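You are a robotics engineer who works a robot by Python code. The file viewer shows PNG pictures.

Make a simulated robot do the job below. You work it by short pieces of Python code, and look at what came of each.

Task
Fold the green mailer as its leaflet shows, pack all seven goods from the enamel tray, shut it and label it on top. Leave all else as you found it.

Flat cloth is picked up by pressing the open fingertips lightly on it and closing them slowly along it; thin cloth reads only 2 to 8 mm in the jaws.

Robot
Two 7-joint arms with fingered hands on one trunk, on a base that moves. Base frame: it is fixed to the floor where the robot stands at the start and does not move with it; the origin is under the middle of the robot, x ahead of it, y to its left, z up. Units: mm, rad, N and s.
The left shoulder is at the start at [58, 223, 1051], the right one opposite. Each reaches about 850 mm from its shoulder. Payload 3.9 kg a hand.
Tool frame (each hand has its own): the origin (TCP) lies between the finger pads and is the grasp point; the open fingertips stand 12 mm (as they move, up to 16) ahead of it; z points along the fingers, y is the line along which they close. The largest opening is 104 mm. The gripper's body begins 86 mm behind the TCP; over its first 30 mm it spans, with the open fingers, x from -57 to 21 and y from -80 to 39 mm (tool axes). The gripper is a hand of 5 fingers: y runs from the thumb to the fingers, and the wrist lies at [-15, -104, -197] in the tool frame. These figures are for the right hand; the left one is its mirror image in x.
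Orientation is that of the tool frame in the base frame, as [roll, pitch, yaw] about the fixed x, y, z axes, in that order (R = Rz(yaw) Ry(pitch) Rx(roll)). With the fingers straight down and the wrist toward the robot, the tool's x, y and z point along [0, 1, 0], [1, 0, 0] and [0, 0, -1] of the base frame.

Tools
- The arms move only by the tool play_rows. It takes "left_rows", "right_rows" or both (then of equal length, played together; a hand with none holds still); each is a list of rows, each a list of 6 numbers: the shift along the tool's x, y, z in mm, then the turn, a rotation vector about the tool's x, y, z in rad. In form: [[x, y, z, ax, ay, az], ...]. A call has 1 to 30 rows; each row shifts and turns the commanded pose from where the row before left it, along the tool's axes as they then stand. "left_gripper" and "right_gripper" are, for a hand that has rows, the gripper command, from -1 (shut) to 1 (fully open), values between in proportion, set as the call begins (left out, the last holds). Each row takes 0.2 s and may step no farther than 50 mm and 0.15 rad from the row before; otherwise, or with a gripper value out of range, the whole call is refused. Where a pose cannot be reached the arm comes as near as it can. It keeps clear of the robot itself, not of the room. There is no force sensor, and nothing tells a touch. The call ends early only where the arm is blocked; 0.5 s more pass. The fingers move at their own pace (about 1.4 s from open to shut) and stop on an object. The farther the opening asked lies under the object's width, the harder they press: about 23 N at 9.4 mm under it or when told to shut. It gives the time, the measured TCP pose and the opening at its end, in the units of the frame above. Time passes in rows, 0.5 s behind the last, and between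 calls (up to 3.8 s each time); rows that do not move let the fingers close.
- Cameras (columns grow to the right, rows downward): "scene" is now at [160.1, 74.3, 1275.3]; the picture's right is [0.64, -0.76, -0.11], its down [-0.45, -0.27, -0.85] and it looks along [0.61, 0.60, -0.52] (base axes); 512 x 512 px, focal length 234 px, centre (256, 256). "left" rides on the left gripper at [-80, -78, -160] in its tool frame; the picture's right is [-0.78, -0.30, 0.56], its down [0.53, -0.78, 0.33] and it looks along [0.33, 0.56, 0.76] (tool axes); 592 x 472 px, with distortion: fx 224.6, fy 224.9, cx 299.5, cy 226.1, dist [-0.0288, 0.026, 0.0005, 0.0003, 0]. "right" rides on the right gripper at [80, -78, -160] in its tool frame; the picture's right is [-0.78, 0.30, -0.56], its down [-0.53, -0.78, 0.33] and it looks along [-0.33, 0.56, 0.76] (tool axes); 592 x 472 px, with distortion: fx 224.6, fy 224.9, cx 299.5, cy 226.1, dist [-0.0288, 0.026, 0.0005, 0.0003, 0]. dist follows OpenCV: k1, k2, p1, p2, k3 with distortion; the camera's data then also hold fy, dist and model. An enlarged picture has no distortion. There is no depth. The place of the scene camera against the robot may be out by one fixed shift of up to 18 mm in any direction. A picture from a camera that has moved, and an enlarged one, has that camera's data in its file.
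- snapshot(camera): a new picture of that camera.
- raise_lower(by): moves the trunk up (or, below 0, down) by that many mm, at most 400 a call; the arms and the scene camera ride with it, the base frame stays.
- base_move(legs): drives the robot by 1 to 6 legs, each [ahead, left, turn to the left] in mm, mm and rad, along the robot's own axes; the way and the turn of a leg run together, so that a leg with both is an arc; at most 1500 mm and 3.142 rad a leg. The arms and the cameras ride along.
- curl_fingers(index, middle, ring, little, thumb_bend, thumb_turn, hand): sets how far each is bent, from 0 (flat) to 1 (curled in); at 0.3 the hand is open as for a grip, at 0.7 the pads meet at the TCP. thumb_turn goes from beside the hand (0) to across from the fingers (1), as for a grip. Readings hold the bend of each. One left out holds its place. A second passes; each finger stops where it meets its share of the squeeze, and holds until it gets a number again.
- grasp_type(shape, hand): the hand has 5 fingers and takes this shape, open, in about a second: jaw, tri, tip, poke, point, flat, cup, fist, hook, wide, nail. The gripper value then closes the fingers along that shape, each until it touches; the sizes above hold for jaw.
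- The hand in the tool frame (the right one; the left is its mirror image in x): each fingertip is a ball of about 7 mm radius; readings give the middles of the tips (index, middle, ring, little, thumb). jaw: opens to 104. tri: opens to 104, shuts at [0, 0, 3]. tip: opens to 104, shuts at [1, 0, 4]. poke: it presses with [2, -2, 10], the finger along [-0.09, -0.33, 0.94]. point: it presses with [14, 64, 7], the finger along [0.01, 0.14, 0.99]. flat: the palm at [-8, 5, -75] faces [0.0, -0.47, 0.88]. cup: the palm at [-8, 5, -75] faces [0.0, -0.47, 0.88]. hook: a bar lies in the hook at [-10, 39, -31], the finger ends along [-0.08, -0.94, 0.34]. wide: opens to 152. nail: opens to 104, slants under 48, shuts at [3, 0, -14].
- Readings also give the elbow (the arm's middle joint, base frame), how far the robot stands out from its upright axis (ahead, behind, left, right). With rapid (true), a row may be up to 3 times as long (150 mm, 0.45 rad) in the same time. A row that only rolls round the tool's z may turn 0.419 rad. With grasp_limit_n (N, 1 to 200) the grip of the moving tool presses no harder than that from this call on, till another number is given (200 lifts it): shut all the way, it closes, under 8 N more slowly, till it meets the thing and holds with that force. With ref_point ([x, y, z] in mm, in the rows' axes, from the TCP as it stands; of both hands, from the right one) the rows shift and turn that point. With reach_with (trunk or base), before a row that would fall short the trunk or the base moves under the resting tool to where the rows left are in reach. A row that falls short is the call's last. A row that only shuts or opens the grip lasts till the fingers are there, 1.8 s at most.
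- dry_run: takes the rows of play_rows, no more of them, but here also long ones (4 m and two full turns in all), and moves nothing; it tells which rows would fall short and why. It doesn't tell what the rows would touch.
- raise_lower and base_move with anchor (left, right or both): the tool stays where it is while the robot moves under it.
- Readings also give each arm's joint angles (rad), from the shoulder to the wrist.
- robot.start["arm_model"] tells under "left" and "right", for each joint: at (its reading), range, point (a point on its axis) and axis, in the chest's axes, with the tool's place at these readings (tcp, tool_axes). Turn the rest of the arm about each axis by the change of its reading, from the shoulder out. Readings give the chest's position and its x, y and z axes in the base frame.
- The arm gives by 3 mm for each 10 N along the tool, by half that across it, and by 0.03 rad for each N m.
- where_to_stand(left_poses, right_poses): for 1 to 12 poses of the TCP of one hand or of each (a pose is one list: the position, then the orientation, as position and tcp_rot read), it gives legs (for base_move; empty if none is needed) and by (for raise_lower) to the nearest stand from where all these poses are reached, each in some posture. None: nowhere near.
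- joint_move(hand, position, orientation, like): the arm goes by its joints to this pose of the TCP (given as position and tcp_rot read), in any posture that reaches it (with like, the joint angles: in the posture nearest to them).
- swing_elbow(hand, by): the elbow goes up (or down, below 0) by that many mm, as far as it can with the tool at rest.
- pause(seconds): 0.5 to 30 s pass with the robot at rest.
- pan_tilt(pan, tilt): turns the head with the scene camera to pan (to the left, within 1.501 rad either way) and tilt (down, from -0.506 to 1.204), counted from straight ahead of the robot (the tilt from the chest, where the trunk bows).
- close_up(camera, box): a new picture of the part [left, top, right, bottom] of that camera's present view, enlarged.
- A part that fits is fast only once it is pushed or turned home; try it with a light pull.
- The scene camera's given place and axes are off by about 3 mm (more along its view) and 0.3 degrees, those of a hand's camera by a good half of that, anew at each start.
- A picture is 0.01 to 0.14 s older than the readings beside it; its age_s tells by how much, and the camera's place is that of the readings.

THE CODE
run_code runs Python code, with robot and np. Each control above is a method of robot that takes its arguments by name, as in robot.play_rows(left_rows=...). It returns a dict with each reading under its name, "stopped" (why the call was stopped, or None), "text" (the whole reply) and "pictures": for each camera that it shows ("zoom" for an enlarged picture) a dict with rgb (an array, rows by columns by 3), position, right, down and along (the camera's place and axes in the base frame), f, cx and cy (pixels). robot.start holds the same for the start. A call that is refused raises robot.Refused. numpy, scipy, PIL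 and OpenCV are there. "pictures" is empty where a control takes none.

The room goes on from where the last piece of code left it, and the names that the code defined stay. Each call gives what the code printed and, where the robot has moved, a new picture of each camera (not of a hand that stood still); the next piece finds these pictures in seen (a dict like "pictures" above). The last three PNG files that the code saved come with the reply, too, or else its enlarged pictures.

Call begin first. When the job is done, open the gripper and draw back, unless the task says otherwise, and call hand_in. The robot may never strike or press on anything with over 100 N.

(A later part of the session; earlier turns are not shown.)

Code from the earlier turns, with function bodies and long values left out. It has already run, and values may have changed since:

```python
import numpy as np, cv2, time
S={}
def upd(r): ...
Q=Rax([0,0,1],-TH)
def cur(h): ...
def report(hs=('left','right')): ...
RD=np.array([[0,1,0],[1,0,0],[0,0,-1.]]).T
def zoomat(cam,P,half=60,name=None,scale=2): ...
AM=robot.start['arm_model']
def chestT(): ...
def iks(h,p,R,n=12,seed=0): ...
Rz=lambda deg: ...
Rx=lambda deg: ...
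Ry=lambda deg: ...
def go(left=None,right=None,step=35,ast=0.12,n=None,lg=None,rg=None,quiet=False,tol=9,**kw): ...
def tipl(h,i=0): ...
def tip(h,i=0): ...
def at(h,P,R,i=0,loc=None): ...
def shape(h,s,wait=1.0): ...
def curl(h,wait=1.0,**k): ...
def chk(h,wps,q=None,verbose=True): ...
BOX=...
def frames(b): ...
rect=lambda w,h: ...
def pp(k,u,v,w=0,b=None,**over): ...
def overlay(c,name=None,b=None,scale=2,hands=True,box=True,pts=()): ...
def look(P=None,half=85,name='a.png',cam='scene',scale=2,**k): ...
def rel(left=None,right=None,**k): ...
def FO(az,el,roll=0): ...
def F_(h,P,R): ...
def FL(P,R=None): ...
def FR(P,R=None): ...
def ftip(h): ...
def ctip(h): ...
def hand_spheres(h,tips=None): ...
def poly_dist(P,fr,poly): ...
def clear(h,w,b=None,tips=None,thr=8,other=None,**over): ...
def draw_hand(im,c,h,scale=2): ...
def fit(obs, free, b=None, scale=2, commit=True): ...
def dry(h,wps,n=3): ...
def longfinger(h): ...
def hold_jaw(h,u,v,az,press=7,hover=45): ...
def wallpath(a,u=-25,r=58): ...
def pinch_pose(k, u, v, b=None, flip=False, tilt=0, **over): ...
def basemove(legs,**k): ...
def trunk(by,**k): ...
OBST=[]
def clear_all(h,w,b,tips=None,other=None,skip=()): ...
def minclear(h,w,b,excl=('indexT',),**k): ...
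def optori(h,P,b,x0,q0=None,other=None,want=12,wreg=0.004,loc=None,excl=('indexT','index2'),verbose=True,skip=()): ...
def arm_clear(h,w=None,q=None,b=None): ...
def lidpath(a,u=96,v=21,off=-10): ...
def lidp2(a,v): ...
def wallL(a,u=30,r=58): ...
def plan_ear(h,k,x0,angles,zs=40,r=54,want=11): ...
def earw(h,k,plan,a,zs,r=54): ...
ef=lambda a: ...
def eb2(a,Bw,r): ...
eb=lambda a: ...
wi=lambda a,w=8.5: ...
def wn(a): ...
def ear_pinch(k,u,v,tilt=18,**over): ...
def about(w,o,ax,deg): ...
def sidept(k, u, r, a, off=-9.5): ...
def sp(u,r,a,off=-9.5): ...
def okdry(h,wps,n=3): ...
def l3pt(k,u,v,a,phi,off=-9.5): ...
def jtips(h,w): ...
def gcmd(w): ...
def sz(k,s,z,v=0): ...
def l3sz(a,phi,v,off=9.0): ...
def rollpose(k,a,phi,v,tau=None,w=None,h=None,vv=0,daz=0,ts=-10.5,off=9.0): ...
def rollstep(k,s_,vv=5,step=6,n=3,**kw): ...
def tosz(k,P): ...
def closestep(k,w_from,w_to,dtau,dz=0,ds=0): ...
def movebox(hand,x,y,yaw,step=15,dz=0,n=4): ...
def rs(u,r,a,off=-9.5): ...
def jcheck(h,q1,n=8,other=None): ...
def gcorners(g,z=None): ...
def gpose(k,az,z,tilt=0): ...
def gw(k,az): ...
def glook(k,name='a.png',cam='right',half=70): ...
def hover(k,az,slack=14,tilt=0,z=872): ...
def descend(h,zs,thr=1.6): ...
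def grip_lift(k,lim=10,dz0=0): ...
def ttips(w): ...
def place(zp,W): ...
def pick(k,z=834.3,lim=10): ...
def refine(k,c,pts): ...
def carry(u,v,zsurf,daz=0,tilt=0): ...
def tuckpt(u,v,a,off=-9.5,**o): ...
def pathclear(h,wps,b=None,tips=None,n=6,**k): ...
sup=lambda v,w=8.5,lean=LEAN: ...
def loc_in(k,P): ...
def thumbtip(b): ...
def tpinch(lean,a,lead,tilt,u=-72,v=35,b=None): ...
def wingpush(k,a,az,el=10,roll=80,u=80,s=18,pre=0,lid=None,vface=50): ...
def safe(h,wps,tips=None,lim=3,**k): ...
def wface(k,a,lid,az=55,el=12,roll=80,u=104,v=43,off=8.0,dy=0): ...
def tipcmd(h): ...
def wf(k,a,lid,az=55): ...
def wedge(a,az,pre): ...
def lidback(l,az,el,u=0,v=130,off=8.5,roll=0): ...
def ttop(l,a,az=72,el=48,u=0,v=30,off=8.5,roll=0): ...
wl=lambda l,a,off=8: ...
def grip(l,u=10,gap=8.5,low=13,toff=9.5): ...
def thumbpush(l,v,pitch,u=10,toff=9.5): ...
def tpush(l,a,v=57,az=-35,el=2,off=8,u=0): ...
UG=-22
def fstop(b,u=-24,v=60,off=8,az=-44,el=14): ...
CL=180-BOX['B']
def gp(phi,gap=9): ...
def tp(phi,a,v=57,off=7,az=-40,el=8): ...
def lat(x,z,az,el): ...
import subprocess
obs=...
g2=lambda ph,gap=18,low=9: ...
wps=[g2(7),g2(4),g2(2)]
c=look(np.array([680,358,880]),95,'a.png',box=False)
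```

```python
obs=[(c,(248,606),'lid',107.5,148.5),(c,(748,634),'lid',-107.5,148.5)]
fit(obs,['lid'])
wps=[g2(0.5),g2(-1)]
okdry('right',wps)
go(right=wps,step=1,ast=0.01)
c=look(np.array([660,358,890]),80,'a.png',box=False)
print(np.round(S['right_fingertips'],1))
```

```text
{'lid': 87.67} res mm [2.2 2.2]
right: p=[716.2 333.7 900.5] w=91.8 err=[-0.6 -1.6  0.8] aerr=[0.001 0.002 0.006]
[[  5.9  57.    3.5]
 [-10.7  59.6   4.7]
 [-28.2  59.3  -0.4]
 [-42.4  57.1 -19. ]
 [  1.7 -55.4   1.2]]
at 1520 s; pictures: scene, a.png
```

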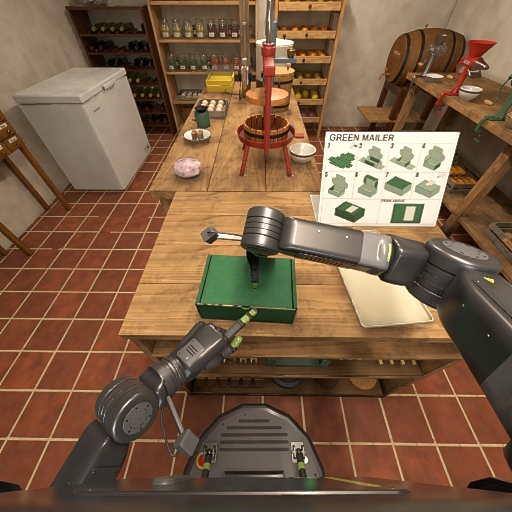

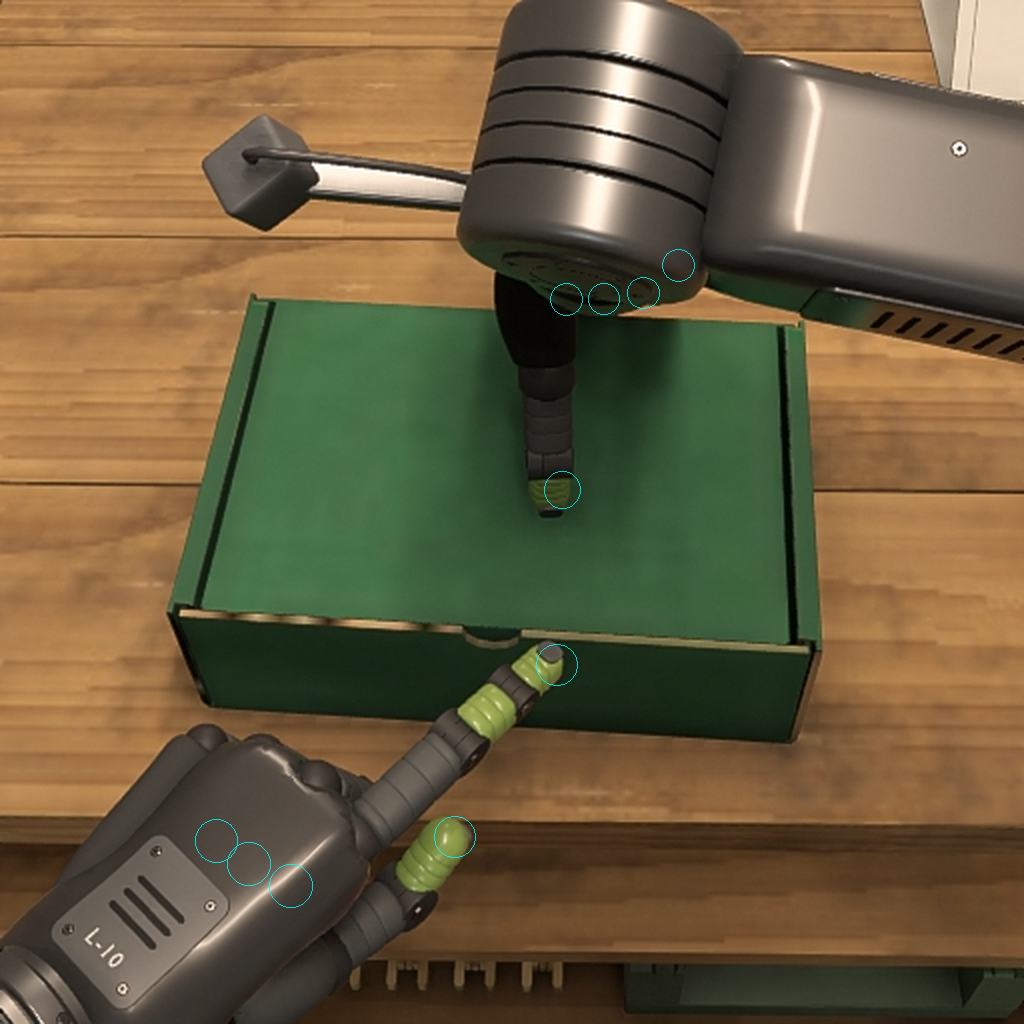

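```python
r=robot.pause(seconds=30); upd(r)
ca=look(pp('F',95,78),30,'a.png',box=False,hands=False)
cb=look(pp('F',-95,78),30,'b.png',box=False,hands=False)
cc=look(pp('F',0,78),30,'c.png',box=False,hands=False)
report()
```

```text
left: p=[531.9 395.6 854.5] w=51.0 err=[0.8 1.  1.6] aerr=[-0.004  0.003  0.003]
right: p=[715.2 334.8 899.7] w=93.2 err=[-1.7 -0.5 -0. ] aerr=[0.001 0.002 0.004]
at 1554 s; pictures: scene, a.png, b.png, c.png
```

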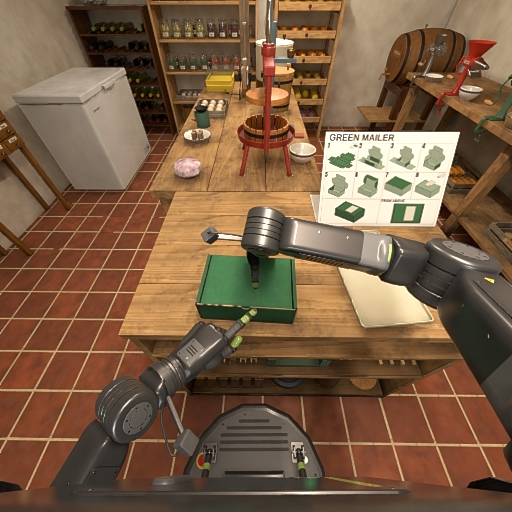

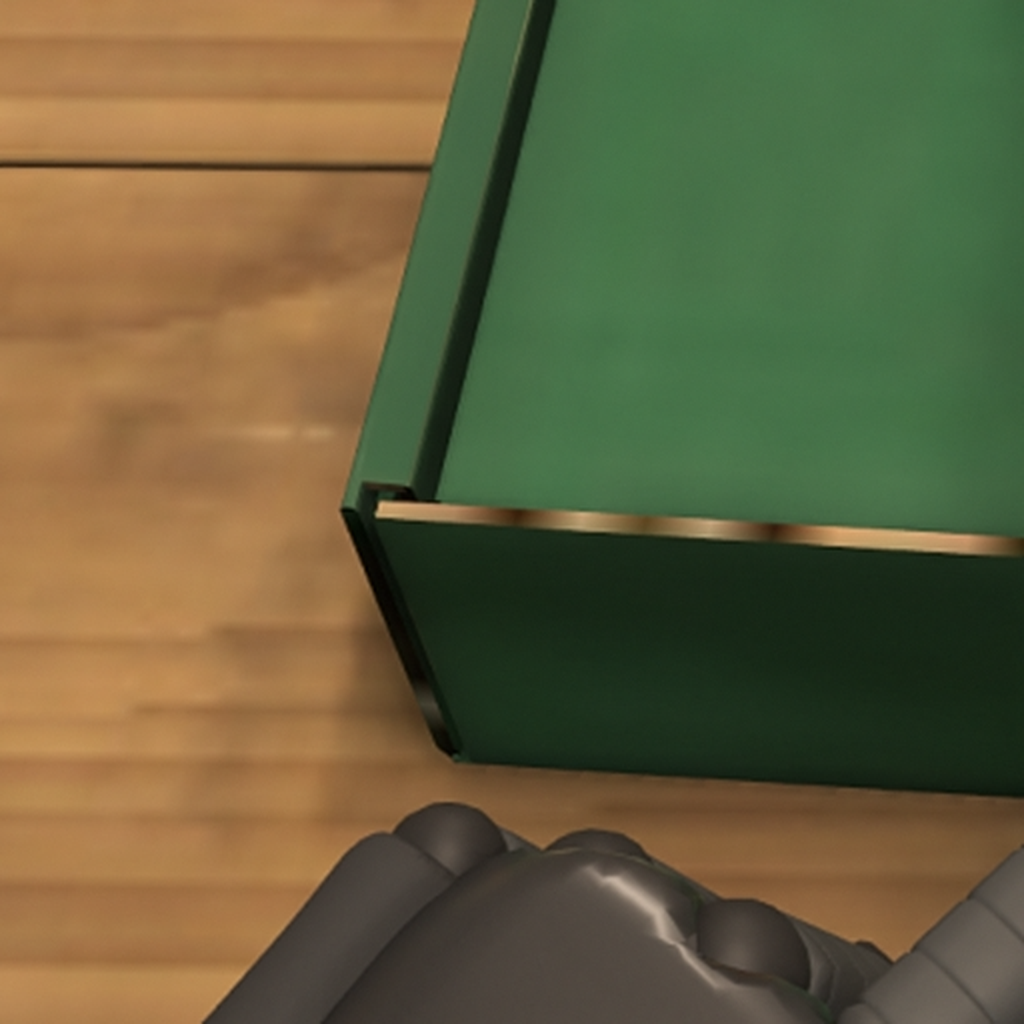

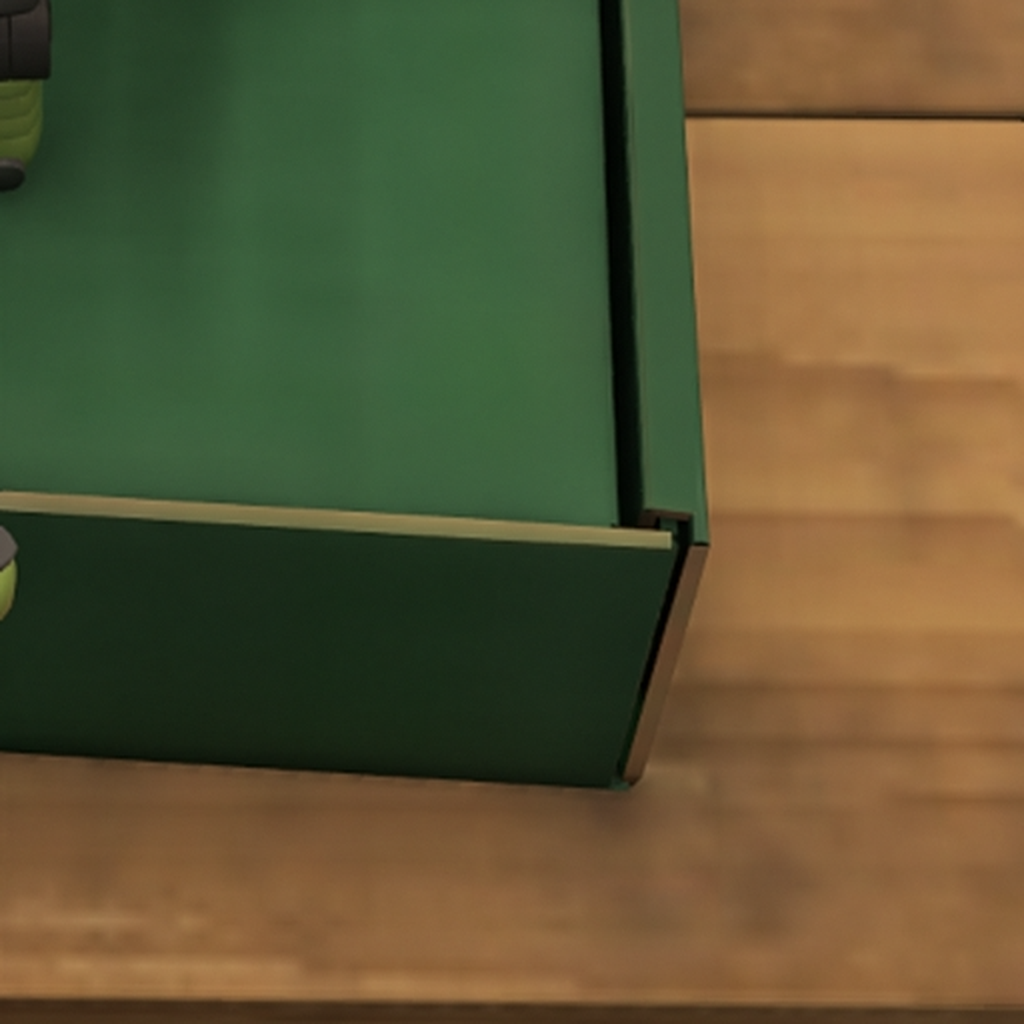

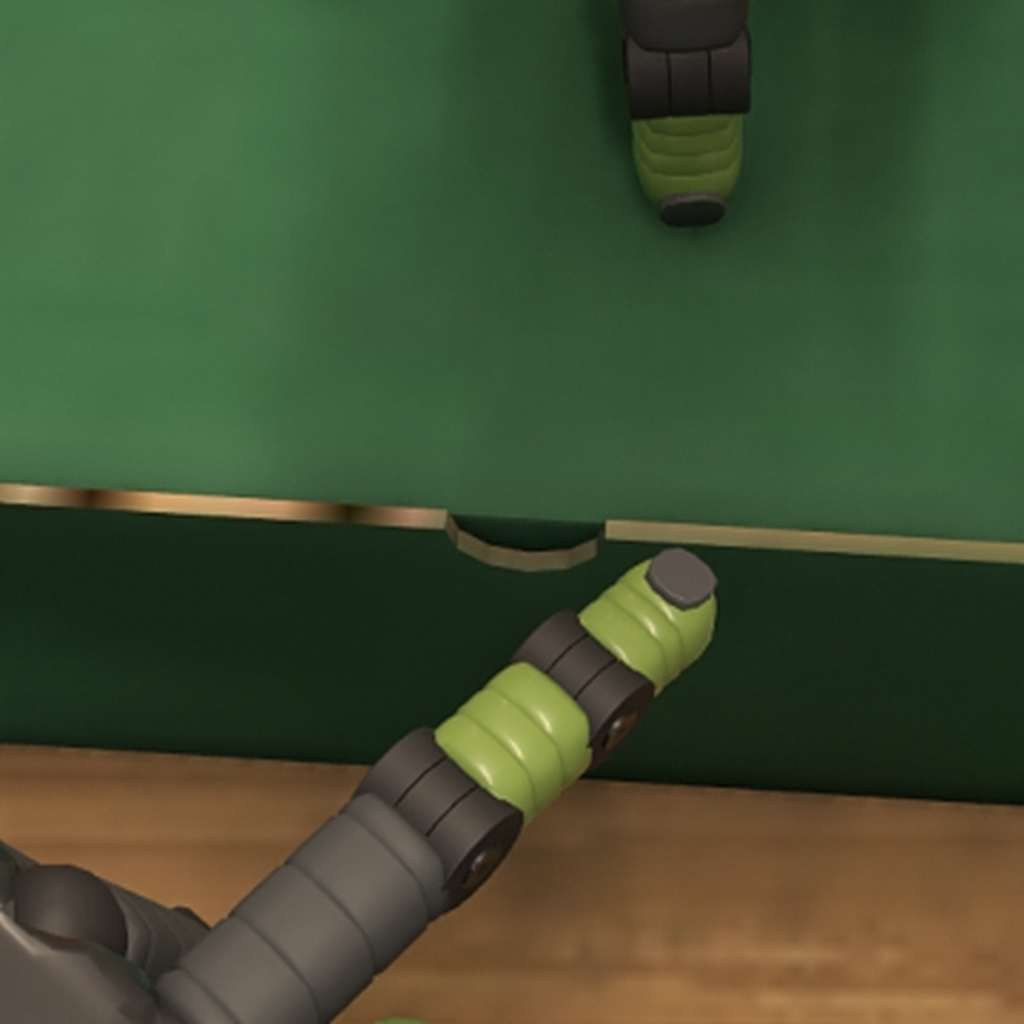

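```python
r=robot.pause(seconds=30); upd(r)
p,R=cur('right')
go(right=[(p+[0,0,10],R)],step=1)
go(right=[(p+[0,0,35],R)],step=5)
r=robot.pause(seconds=3); upd(r)
c=look(np.array([660,358,890]),80,'a.png',box=False,hands=False)
cc=look(pp('F',0,78),30,'c.png',box=False,hands=False)
```

```text
right: p=[715.5 334.5 910.4] w=103.0 err=[-1.4 -0.8  0.7] aerr=[ 0.002 -0.003  0.003]
right: p=[717.3 336.1 934.8] w=103.0 err=[0.4 0.8 0.1] aerr=[-0.002 -0.002  0.006]
at 1594 s; pictures: scene, right, a.png, c.png
```

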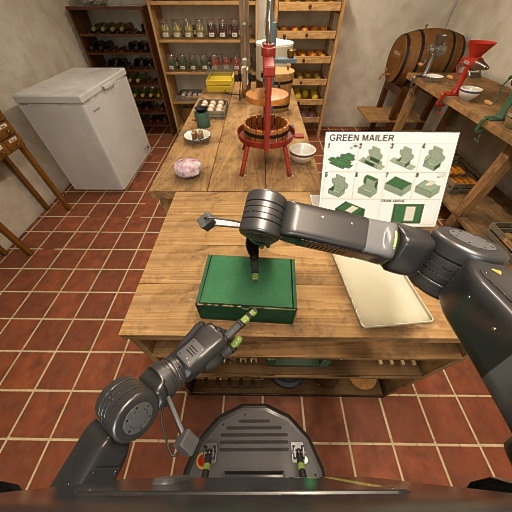

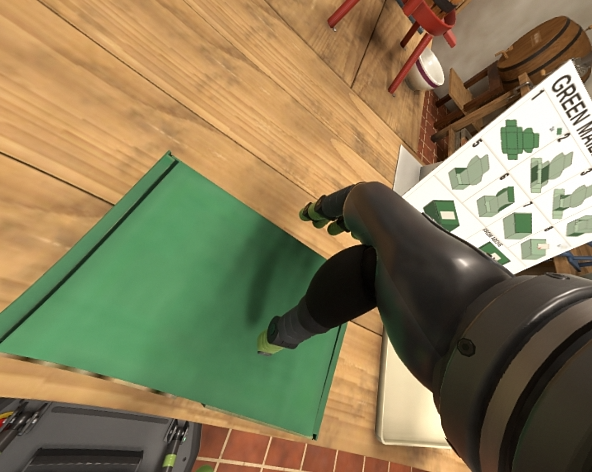

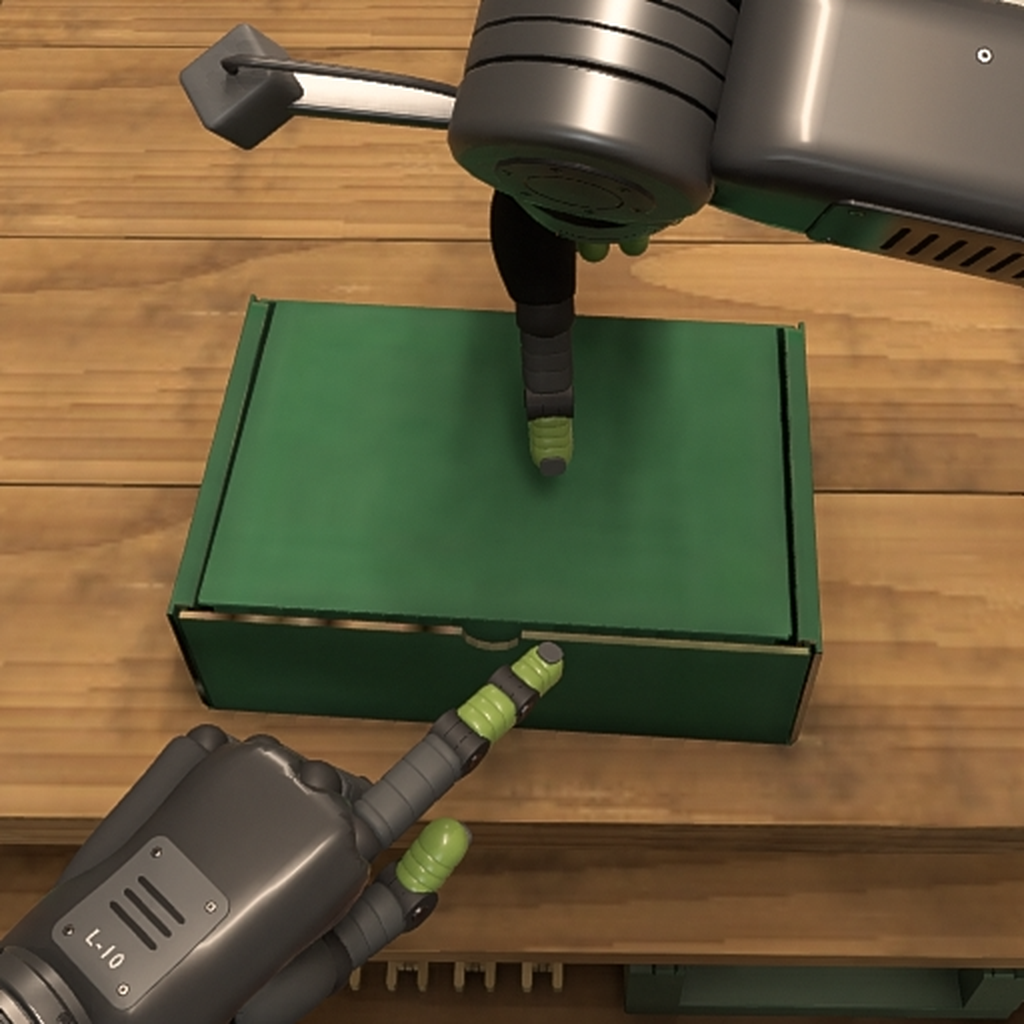

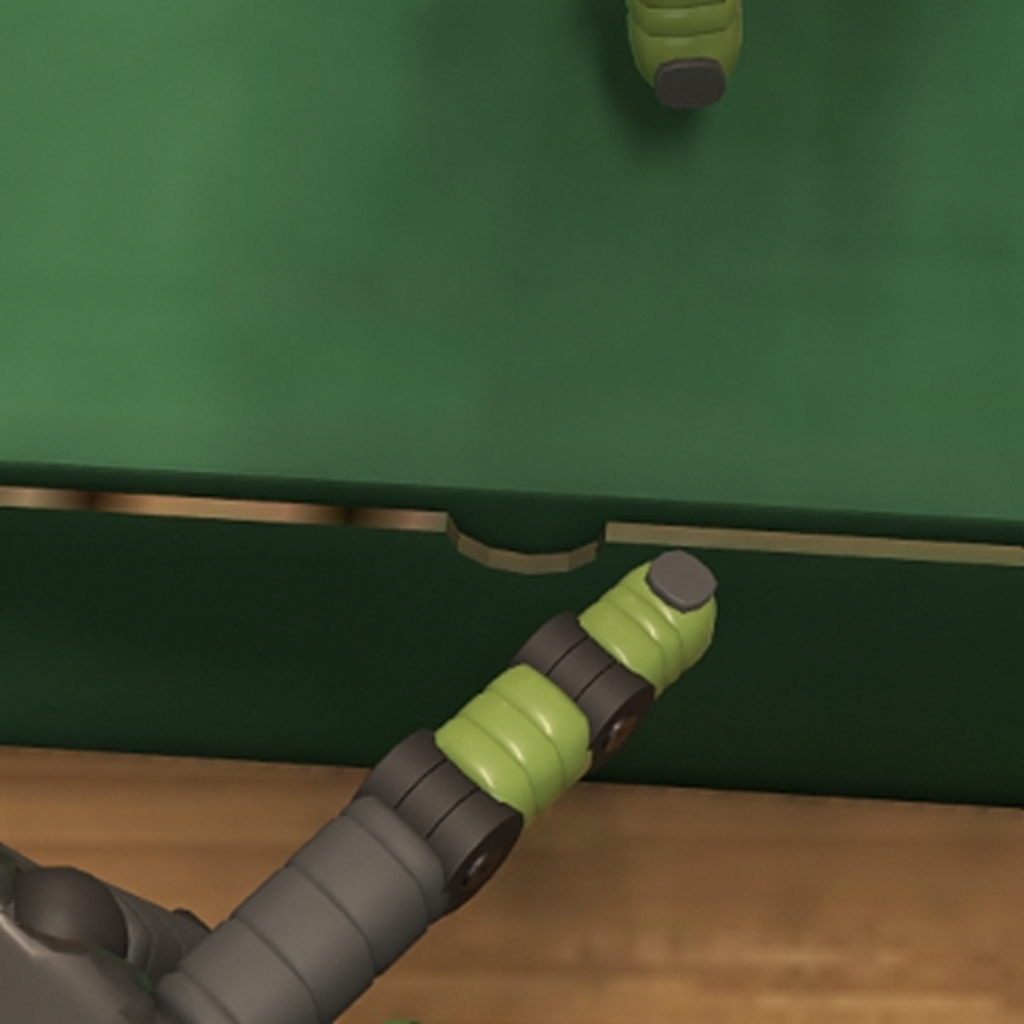

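```python
r=robot.pause(seconds=20); upd(r)
cc=look(pp('F',0,78),30,'c.png',box=False,hands=False)
ca=look(pp('F',-95,78),30,'a.png',box=False,hands=False)
cl=look(pp('F',-80,78),50,'b.png',cam='left',box=False,hands=False)
```

```text
at 1614 s; pictures: scene, c.png, a.png, b.png
```

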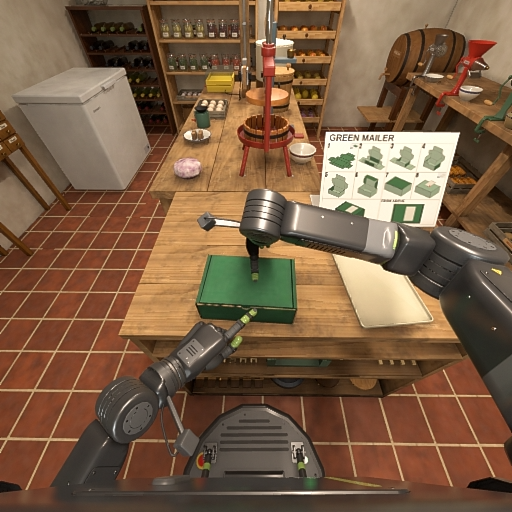

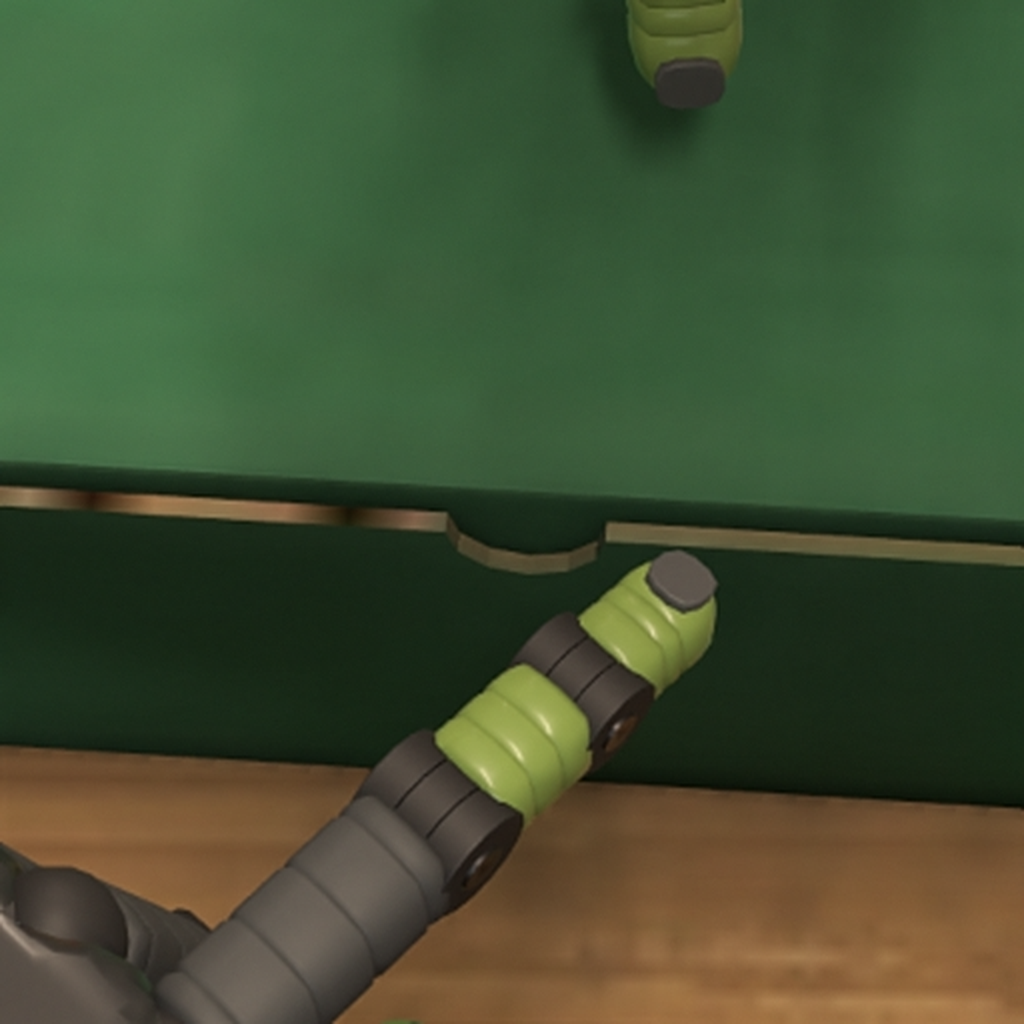

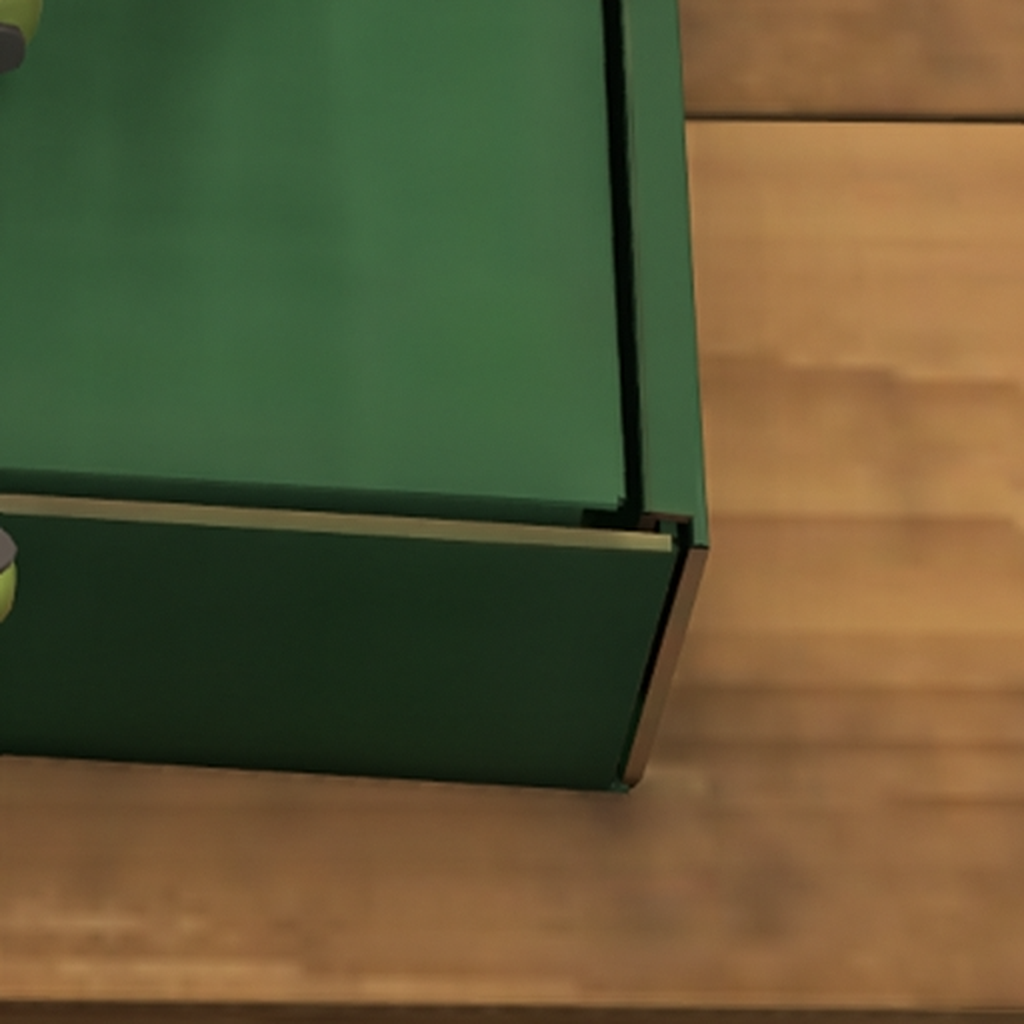

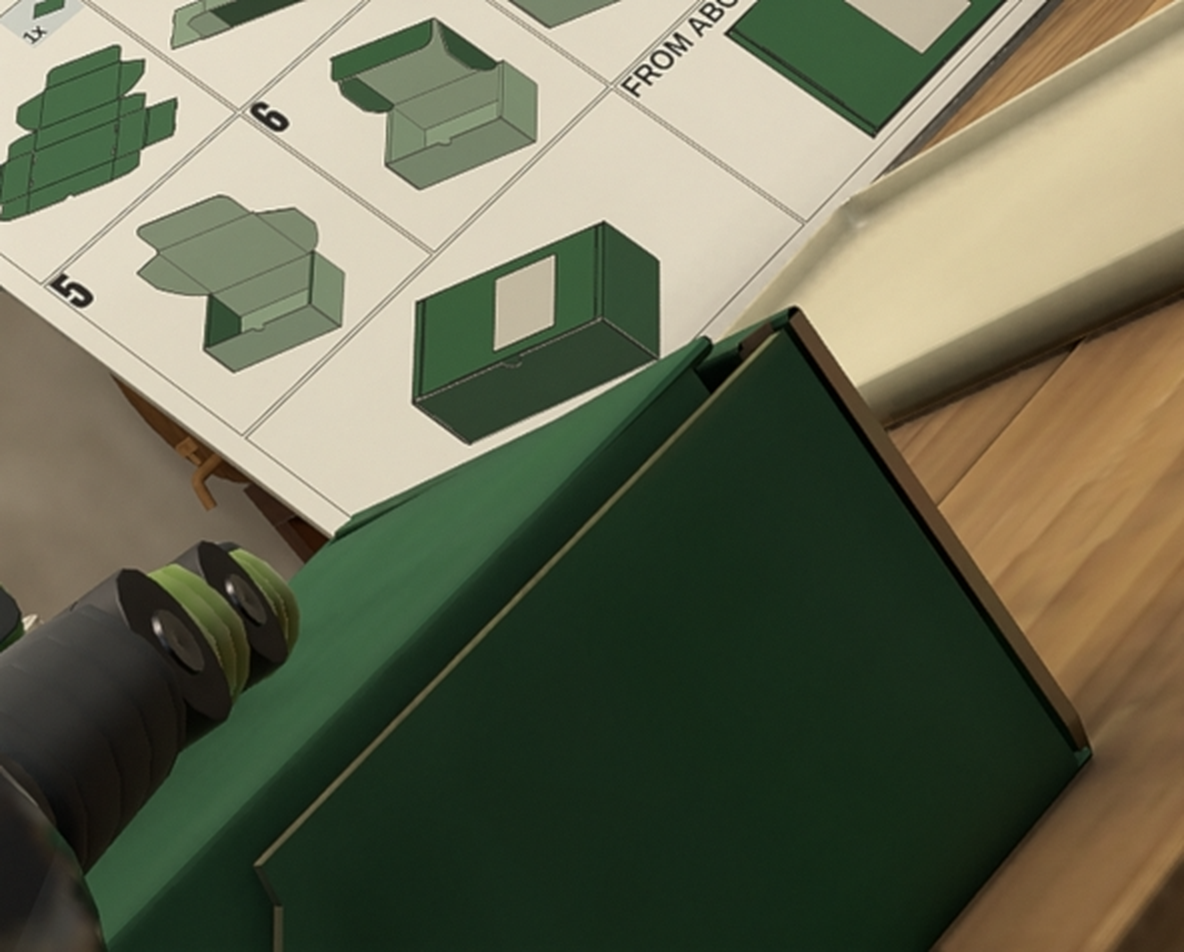

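```python
p,R=cur('right'); pl,Rl=cur('left')
print(np.round(S['right_joint angles'],2),np.round(S['left_joint angles'],2),S['right_elbow'],S['left_elbow'])
wr=[(p+[0,0,30],R),(np.array([600,200,1000.]),R)]
safe('right',wr)
go(right=wr)
wl=[(pl+[-20,30,20],Rl),(pl+[-20,130,70],Rl)]
safe('left',wl)
go(left=wl)
```

```text
[ 1.24  0.34 -1.37  1.79  0.74 -1.64  1.4 ] [-0.51  0.29 -0.3   2.37  0.54 -0.66 -0.47] [502.9, 264.5, 1106.3] [-158.8, 648.7, 926.4]
right [(27.8, 'B:middleT'), (53.4, 'B:middleT')]
right: p=[600.5 198.3 999.8] w=103.0 err=[ 0.5 -1.7 -0.2] aerr=[-0.001 -0.003  0.004]
left [(32.7, 'F:indexT'), (63.9, 'F:indexT')]
left hand would fall short: row 5, 6 (row 5: joint 4 at its end (1 is at the shoulder); short by 38.0 mm and 0.0 rad; the last pose is in reach with the trunk moved by 50.0 mm; with reach_with the robot looks for a place from which the rows are in reach)
Traceback (most recent call last):
  File "code258", line 8, in <module>
    safe('left',wl)
    ~~~~^^^^^^^^^^^
  File "code214", line 4, in safe
    okdry(h,wps)
    ~~~~~^^^^^^^
  File "code104", line 3, in okdry
    if 'short' in t: print(t); raise RuntimeError('dry')
                               ^^^^^^^^^^^^^^^^^^^^^^^^^
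RuntimeError: dry
at 1616 s; pictures: scene, right
```

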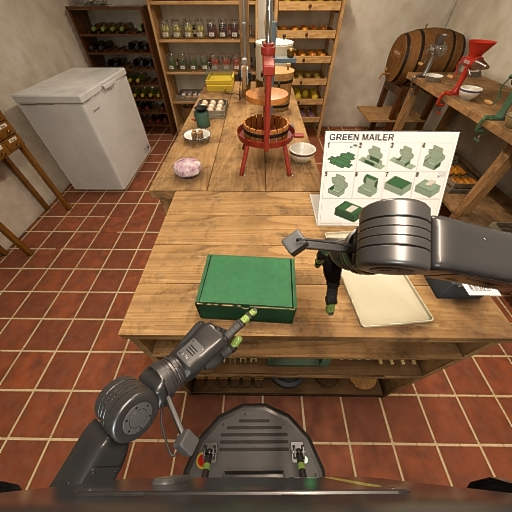

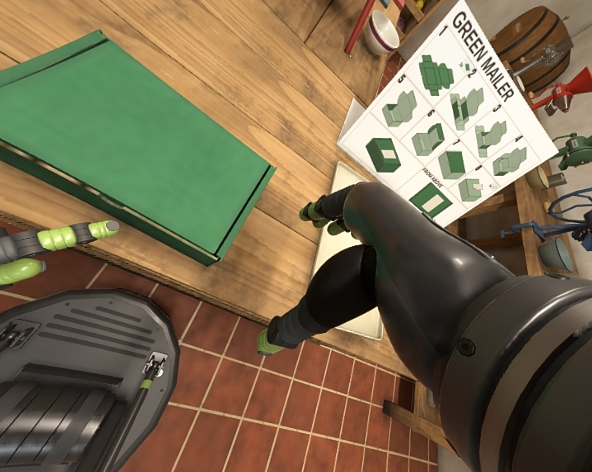

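```python
BOX.update(lid=87.7,tuck=90,WL=90,WR=90)
pl,Rl=cur('left')
cands=[[(pl+[0,15,20],Rl),(np.array([560,440,925.]),FO(-35,18,0)),(np.array([620,540,975.]),FO(-20,30,0)),(np.array([640,600,980.]),FO(-15,35,0))]]
for wl in cands:
    try:
        safe('left',wl); print('ok')
    except Exception as e: print('no',e)
zoomat('right',np.array([1000,-20,960.]),150,'a.png')
```

```text
left [(30.2, 'F:indexT'), (46.5, 'F:indexT'), (66.8, 'F:thumbT'), (107.0, 'L2:thumbT')]
left hand would fall short: row 5, 6, 7, 8 (row 5: joint 4 at its end (1 is at the shoulder); short by 16.0 mm and 0.052 rad; another posture of the arm reaches the last pose; with reach_with the robot looks for a place from which the rows are in reach)
no dry
at 1616 s; pictures: scene, a.png
```

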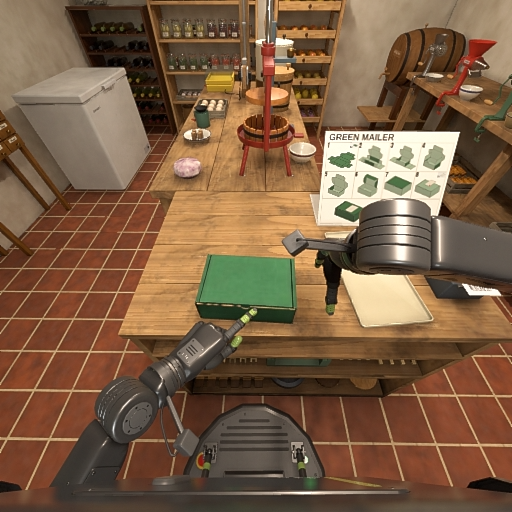

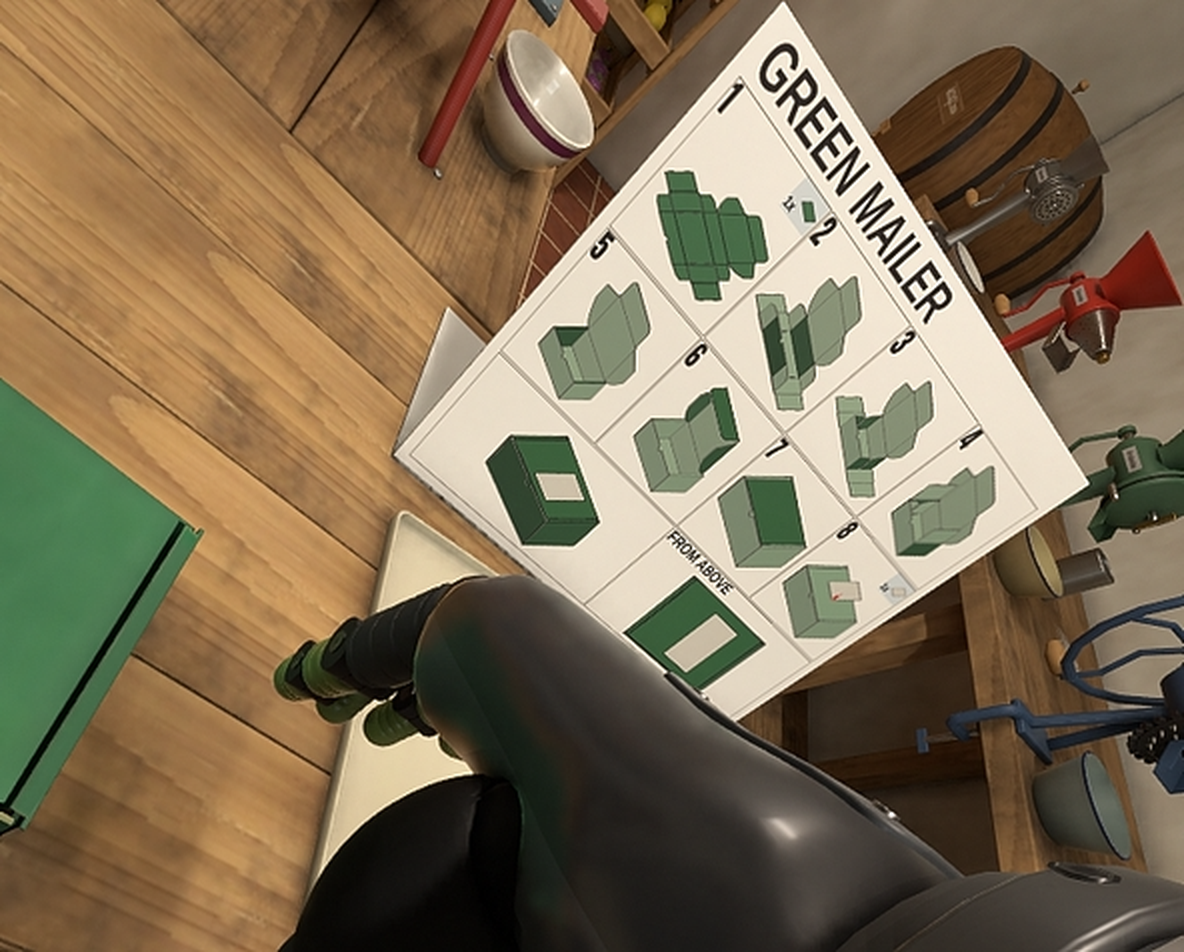

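```python
pl,Rl=cur('left')
sh=np.array([312,568,1170.])
def wd(p,R,h='left'): return round(float(np.linalg.norm(p+R@np.array([15 if h=='left' else -15,-104,-197])-sh)),0)
print(wd(pl,Rl))
cands=[[(pl+[10,0,25],Rl),(np.array([580,400,915.]),FO(-35,10,0)),(np.array([680,480,940.]),FO(-20,15,0)),(np.array([720,600,950.]),FO(-10,20,0))]]
for wl in cands:
    print([wd(*w) for w in wl])
    try:
        safe('left',wl); print('ok')
    except Exception as e: print('no',e)
```

```text
222.0
[204.0, 188.0, 228.0, 270.0]
left [(29.5, 'F:indexT'), (44.5, 'F:ring1'), (43.2, 'F:thumb1'), (59.5, 'L2:thumb1')]
ok
at 1616 s; pictures: scene
```

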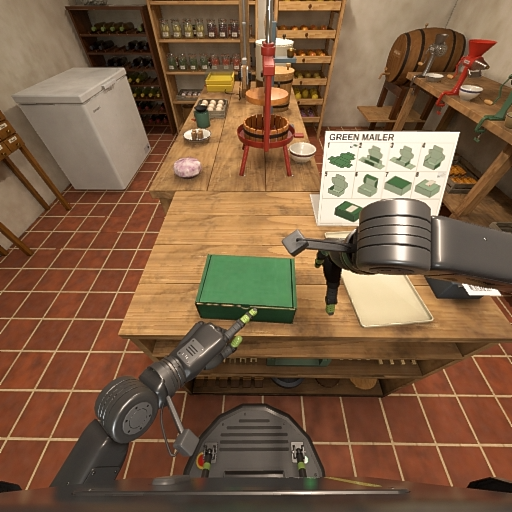

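```python
go(left=cands[0])
p,R=cur('right')
wr=[(np.array([600,300,1030.]),R)]
safe('right',wr); go(right=wr)
upd(robot.pan_tilt(pan=-0.6,tilt=0.75))
```

```text
left: p=[722.2 601.5 949. ] w=51.0 err=[ 2.2  1.5 -1. ] aerr=[-0.001  0.009 -0.001]
right [(90.0, 'R2:indexT')]
right: p=[ 601.3  300.8 1027.8] w=103.0 err=[ 1.3  0.8 -2.2] aerr=[-0.002 -0.003  0.004]
at 1621 s; pictures: scene, right, left
```

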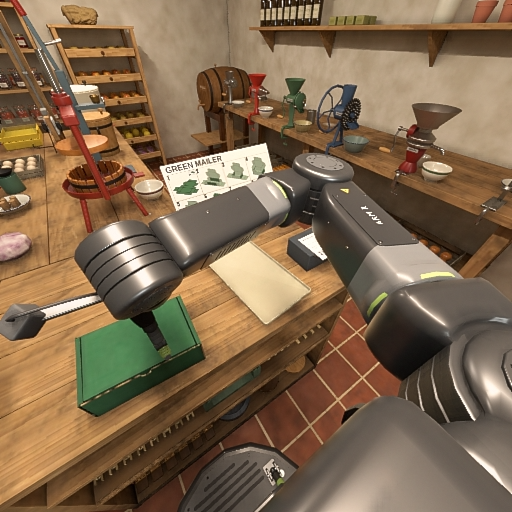

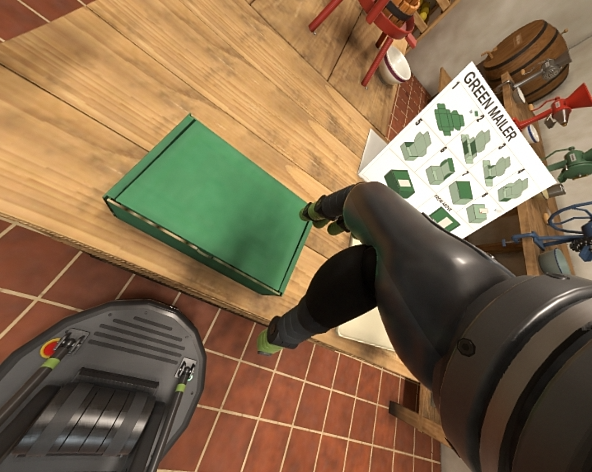

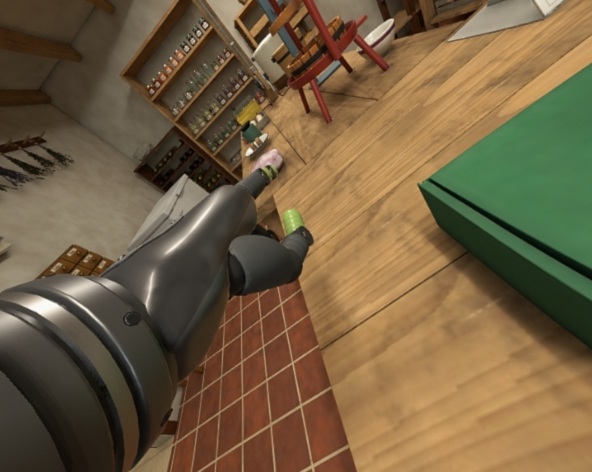

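```python
print(subprocess.run("grep -h -A16 -E '^def (iks|ik|jcheck|jmove|pathclear|minclear|basemove|camT|tri|hitz)\\(' /workdir/lib*.py | head -230",shell=True,capture_output=True,text=True).stdout)
print(OBST)
```

```text
--
--
--
--
[([590, -112, 820], [940, 106, 836]), ([955, -240, 820], [1080, 118, 1110]), ([660, -280, 820], [800, -150, 905])]
at 1621 s; pictures: none, as the robot has not moved
```

```python
def PR(az,el,roll=0): return Rz(az)@Ry(el)@Rx(roll)@Ry(-90)@RD
print(np.round(AM['right']['range'],2).tolist())
for P,az,el in (((620,100,1000),0,25),((645,-215,905),0,20),((635,340,915),-3.5,20)):
    print(P)
    for m,q,e in sorted(iks('right',P,PR(az,el),n=8),key=lambda t:-t[0])[:4]: print('  ',round(m,2),q.round(2),e.round())
print(np.round(S['right_joint angles'],2))
p,R=cur('right')
wr=[(np.array([640,200,1040.]),PR(0,65)),(np.array([640,120,1010.]),PR(0,45)),(np.array([640,100,1000.]),PR(0,25))]
try: safe('right',wr); print('ok')
except Exception as e: print(e)
```

```text
[[-1.15, 2.97], [-0.4, 2.57], [-2.57, 2.57], [0.03, 2.51], [-2.86, 2.86], [-2.01, 2.01], [-3.0, 3.0]]
(620, 100, 1000)
   0.08 [-0.58  0.1   0.11  2.43  0.02 -0.06  0.12] [100.  86. 928.]
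   0.08 [-0.58  0.06  0.13  2.43  0.61 -0.07 -0.48] [101.  98. 926.]
   0.08 [ 0.8   1.26 -1.84  2.43 -1.25 -1.52  1.98] [ 349. -185. 1118.]
   0.08 [ 1.24  1.16 -2.35  2.43 -1.2  -1.71  2.04] [ 398. -175. 1146.]
(645, -215, 905)
   0.7 [-0.45  0.7   0.4   1.4   0.2   0.75  0.63] [173. -98. 981.]
   0.56 [ 0.14  0.16  1.2   1.4   1.83 -1.21 -1.67] [313.  52. 890.]
   0.28 [ 0.61  0.11  1.75  1.4   1.24 -1.72 -1.69] [446.  66. 937.]
   0.03 [-0.57  1.09 -0.02  1.4  -2.15 -0.99 -2.97] [ 200. -170. 1070.]
(635, 340, 915)
   0.45 [ 0.37  0.32 -1.5   1.83 -1.49 -1.55  1.6 ] [380.  38. 910.]
   0.45 [-0.22  0.04 -0.81  1.83 -2.06 -0.87  1.75] [202. 121. 886.]
   0.17 [-0.44 -0.23 -0.53  1.83  0.53  0.6  -1.01] [143. 205. 916.]
   0.07 [-0.5  -0.33 -0.45  1.83  0.27  0.55 -0.8 ] [132. 235. 932.]
[ 1.59  0.46 -1.46  2.26  1.13 -1.79  1.78]
right [(112.9, 'R:thumbT'), (112.2, 'R:thumbT'), (100.8, 'obst0:thumbT')]
right hand would fall short: row 3, 4, 5, 6, 7, 8, 9 (row 3: joint 4 at its end (1 is at the shoulder); short by 37.0 mm and 0.192 rad; another posture of the arm reaches the last pose; with reach_with the robot looks for a place from which the rows are in reach)
dry
at 1621 s; pictures: scene
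```

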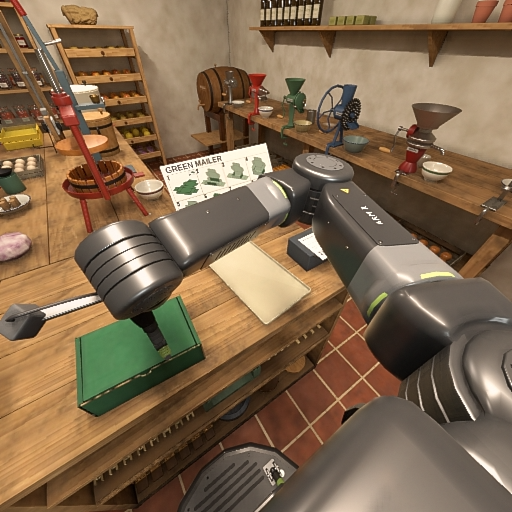

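```python
print(subprocess.run("grep -h -A12 -E '^def (basemove|trunk|resync)\\(' /workdir/lib*.py | head -60",shell=True,capture_output=True,text=True).stdout)
for h in ('left','right'):
    p,R=cur(h)
    print(h,[minclear(h,(p+np.array(d),R),BOX,excl=())[0] for d in ([0,0,0],[-65,0,0],[-130,0,0],[-130,-75,0],[-130,-150,0])])
print(S['robot x, y, heading'],S['stands out'])
```

```text
(legs, **k)
left [(125.8, 'L2:thumb2'), (122.6, 'L2:thumb2'), (120.3, 'L:thumbT'), (79.4, 'L:thumb2'), (75.0, 'lid:thumb2')]
right [(110.3, 'lid:middleT'), (109.7, 'lid:middleT'), (130.8, 'F:middleT'), (132.9, 'R:indexT'), (160.0, 'R:indexT')]
[88.5, 419.4, 0.431] [561.0, 353.0, 409.0, 413.0]
at 1621 s; pictures: none, as the robot has not moved
```

```python
r=basemove([[-130,0,0],[0,-150,0]])
print(S['stopped'],S['robot x, y, heading'],Q@np.r_[S['robot x, y, heading'][:2],0])
report()
print(np.round(S['right_joint angles'],2))
for P,az,el in (((540,-60,960),0,25),((645,-215,905),0,20),((635,340,915),-3.5,20)):
    print(P)
    for m,q,e in sorted(iks('right',P,PR(az,el),n=8),key=lambda t:-t[0])[:3]: print('  ',round(m,2),q.round(2),e.round())
```

```text
None [124.  195.4   0. ] 0.001
left: p=[592.6 451.7 949.7] w=51.0
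right: p=[ 470.9  152.6 1028.7] w=103.0
None [32.0, 229.2, 0.428] [124.048 195.368   0.   ]
left: p=[592.6 451.7 949.7] w=51.0
right: p=[ 470.9  152.6 1028.7] w=103.0
[ 1.59  0.46 -1.46  2.26  1.13 -1.79  1.78]
(540, -60, 960)
   0.3 [-0.42  0.12  0.09  2.21  0.05  0.01  0.1 ] [ 17. -72. 907.]
   0.3 [-0.42  0.13  0.09  2.21  0.65  0.01 -0.49] [ 17. -73. 907.]
   0.3 [ 0.53  1.18 -1.46  2.21 -1.24 -1.34  2.06] [ 211. -325. 1083.]
(645, -215, 905)
   0.96 [-0.09  0.56  0.03  1.52  0.45  0.43  0.12] [ 127. -205.  931.]
   0.38 [ 0.14 -0.02  0.71  1.53  1.89 -0.74 -1.86] [191. -36. 886.]
   0.25 [ 0.86  1.15 -1.75  1.53 -1.36 -1.25  2.75] [ 249. -321. 1104.]
(635, 340, 915)
   0.2 [ 0.7  -0.2  -1.54  1.06 -1.2  -1.49  1.82] [337.  56. 964.]
   0.16 [ 0.94 -0.24 -1.92  1.06 -0.77 -1.7   1.97] [ 384.   67. 1015.]
   0.1 [ 0.37 -0.31 -0.99  1.06 -1.81 -1.12  1.8 ] [252.  85. 924.]
at 1624 s; pictures: scene, right, left
```

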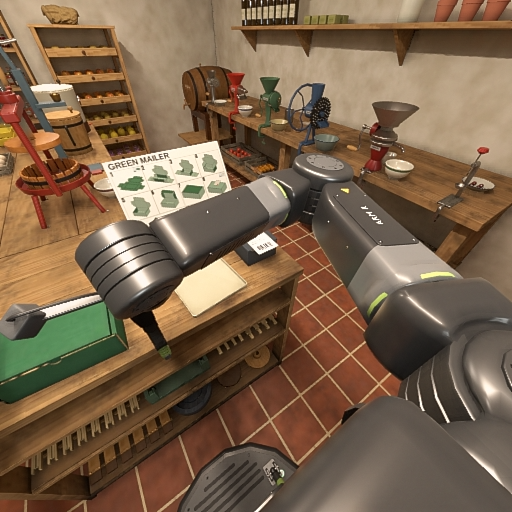

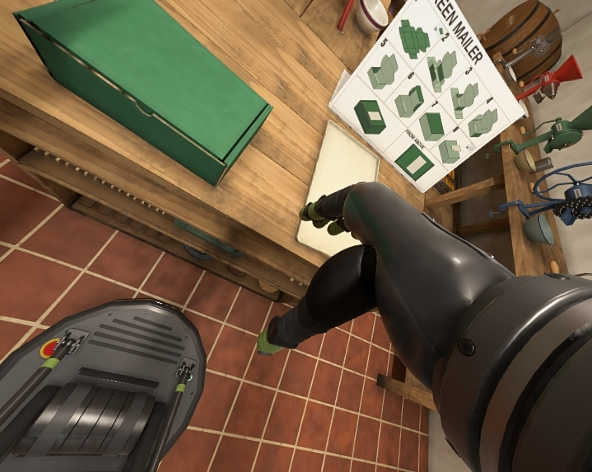

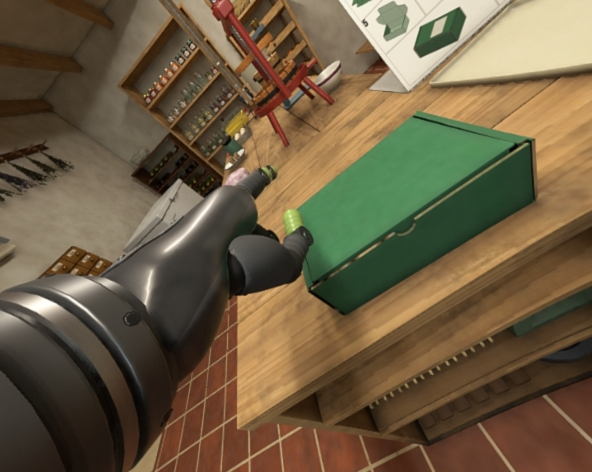

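```python
cL1=zoomat('scene',np.array([710,-215,890.]),110,'a.png')
cf=zoomat('right',np.array([985,-120,900.]),80,'b.png')
```

```text
at 1624 s; pictures: a.png, b.png
```

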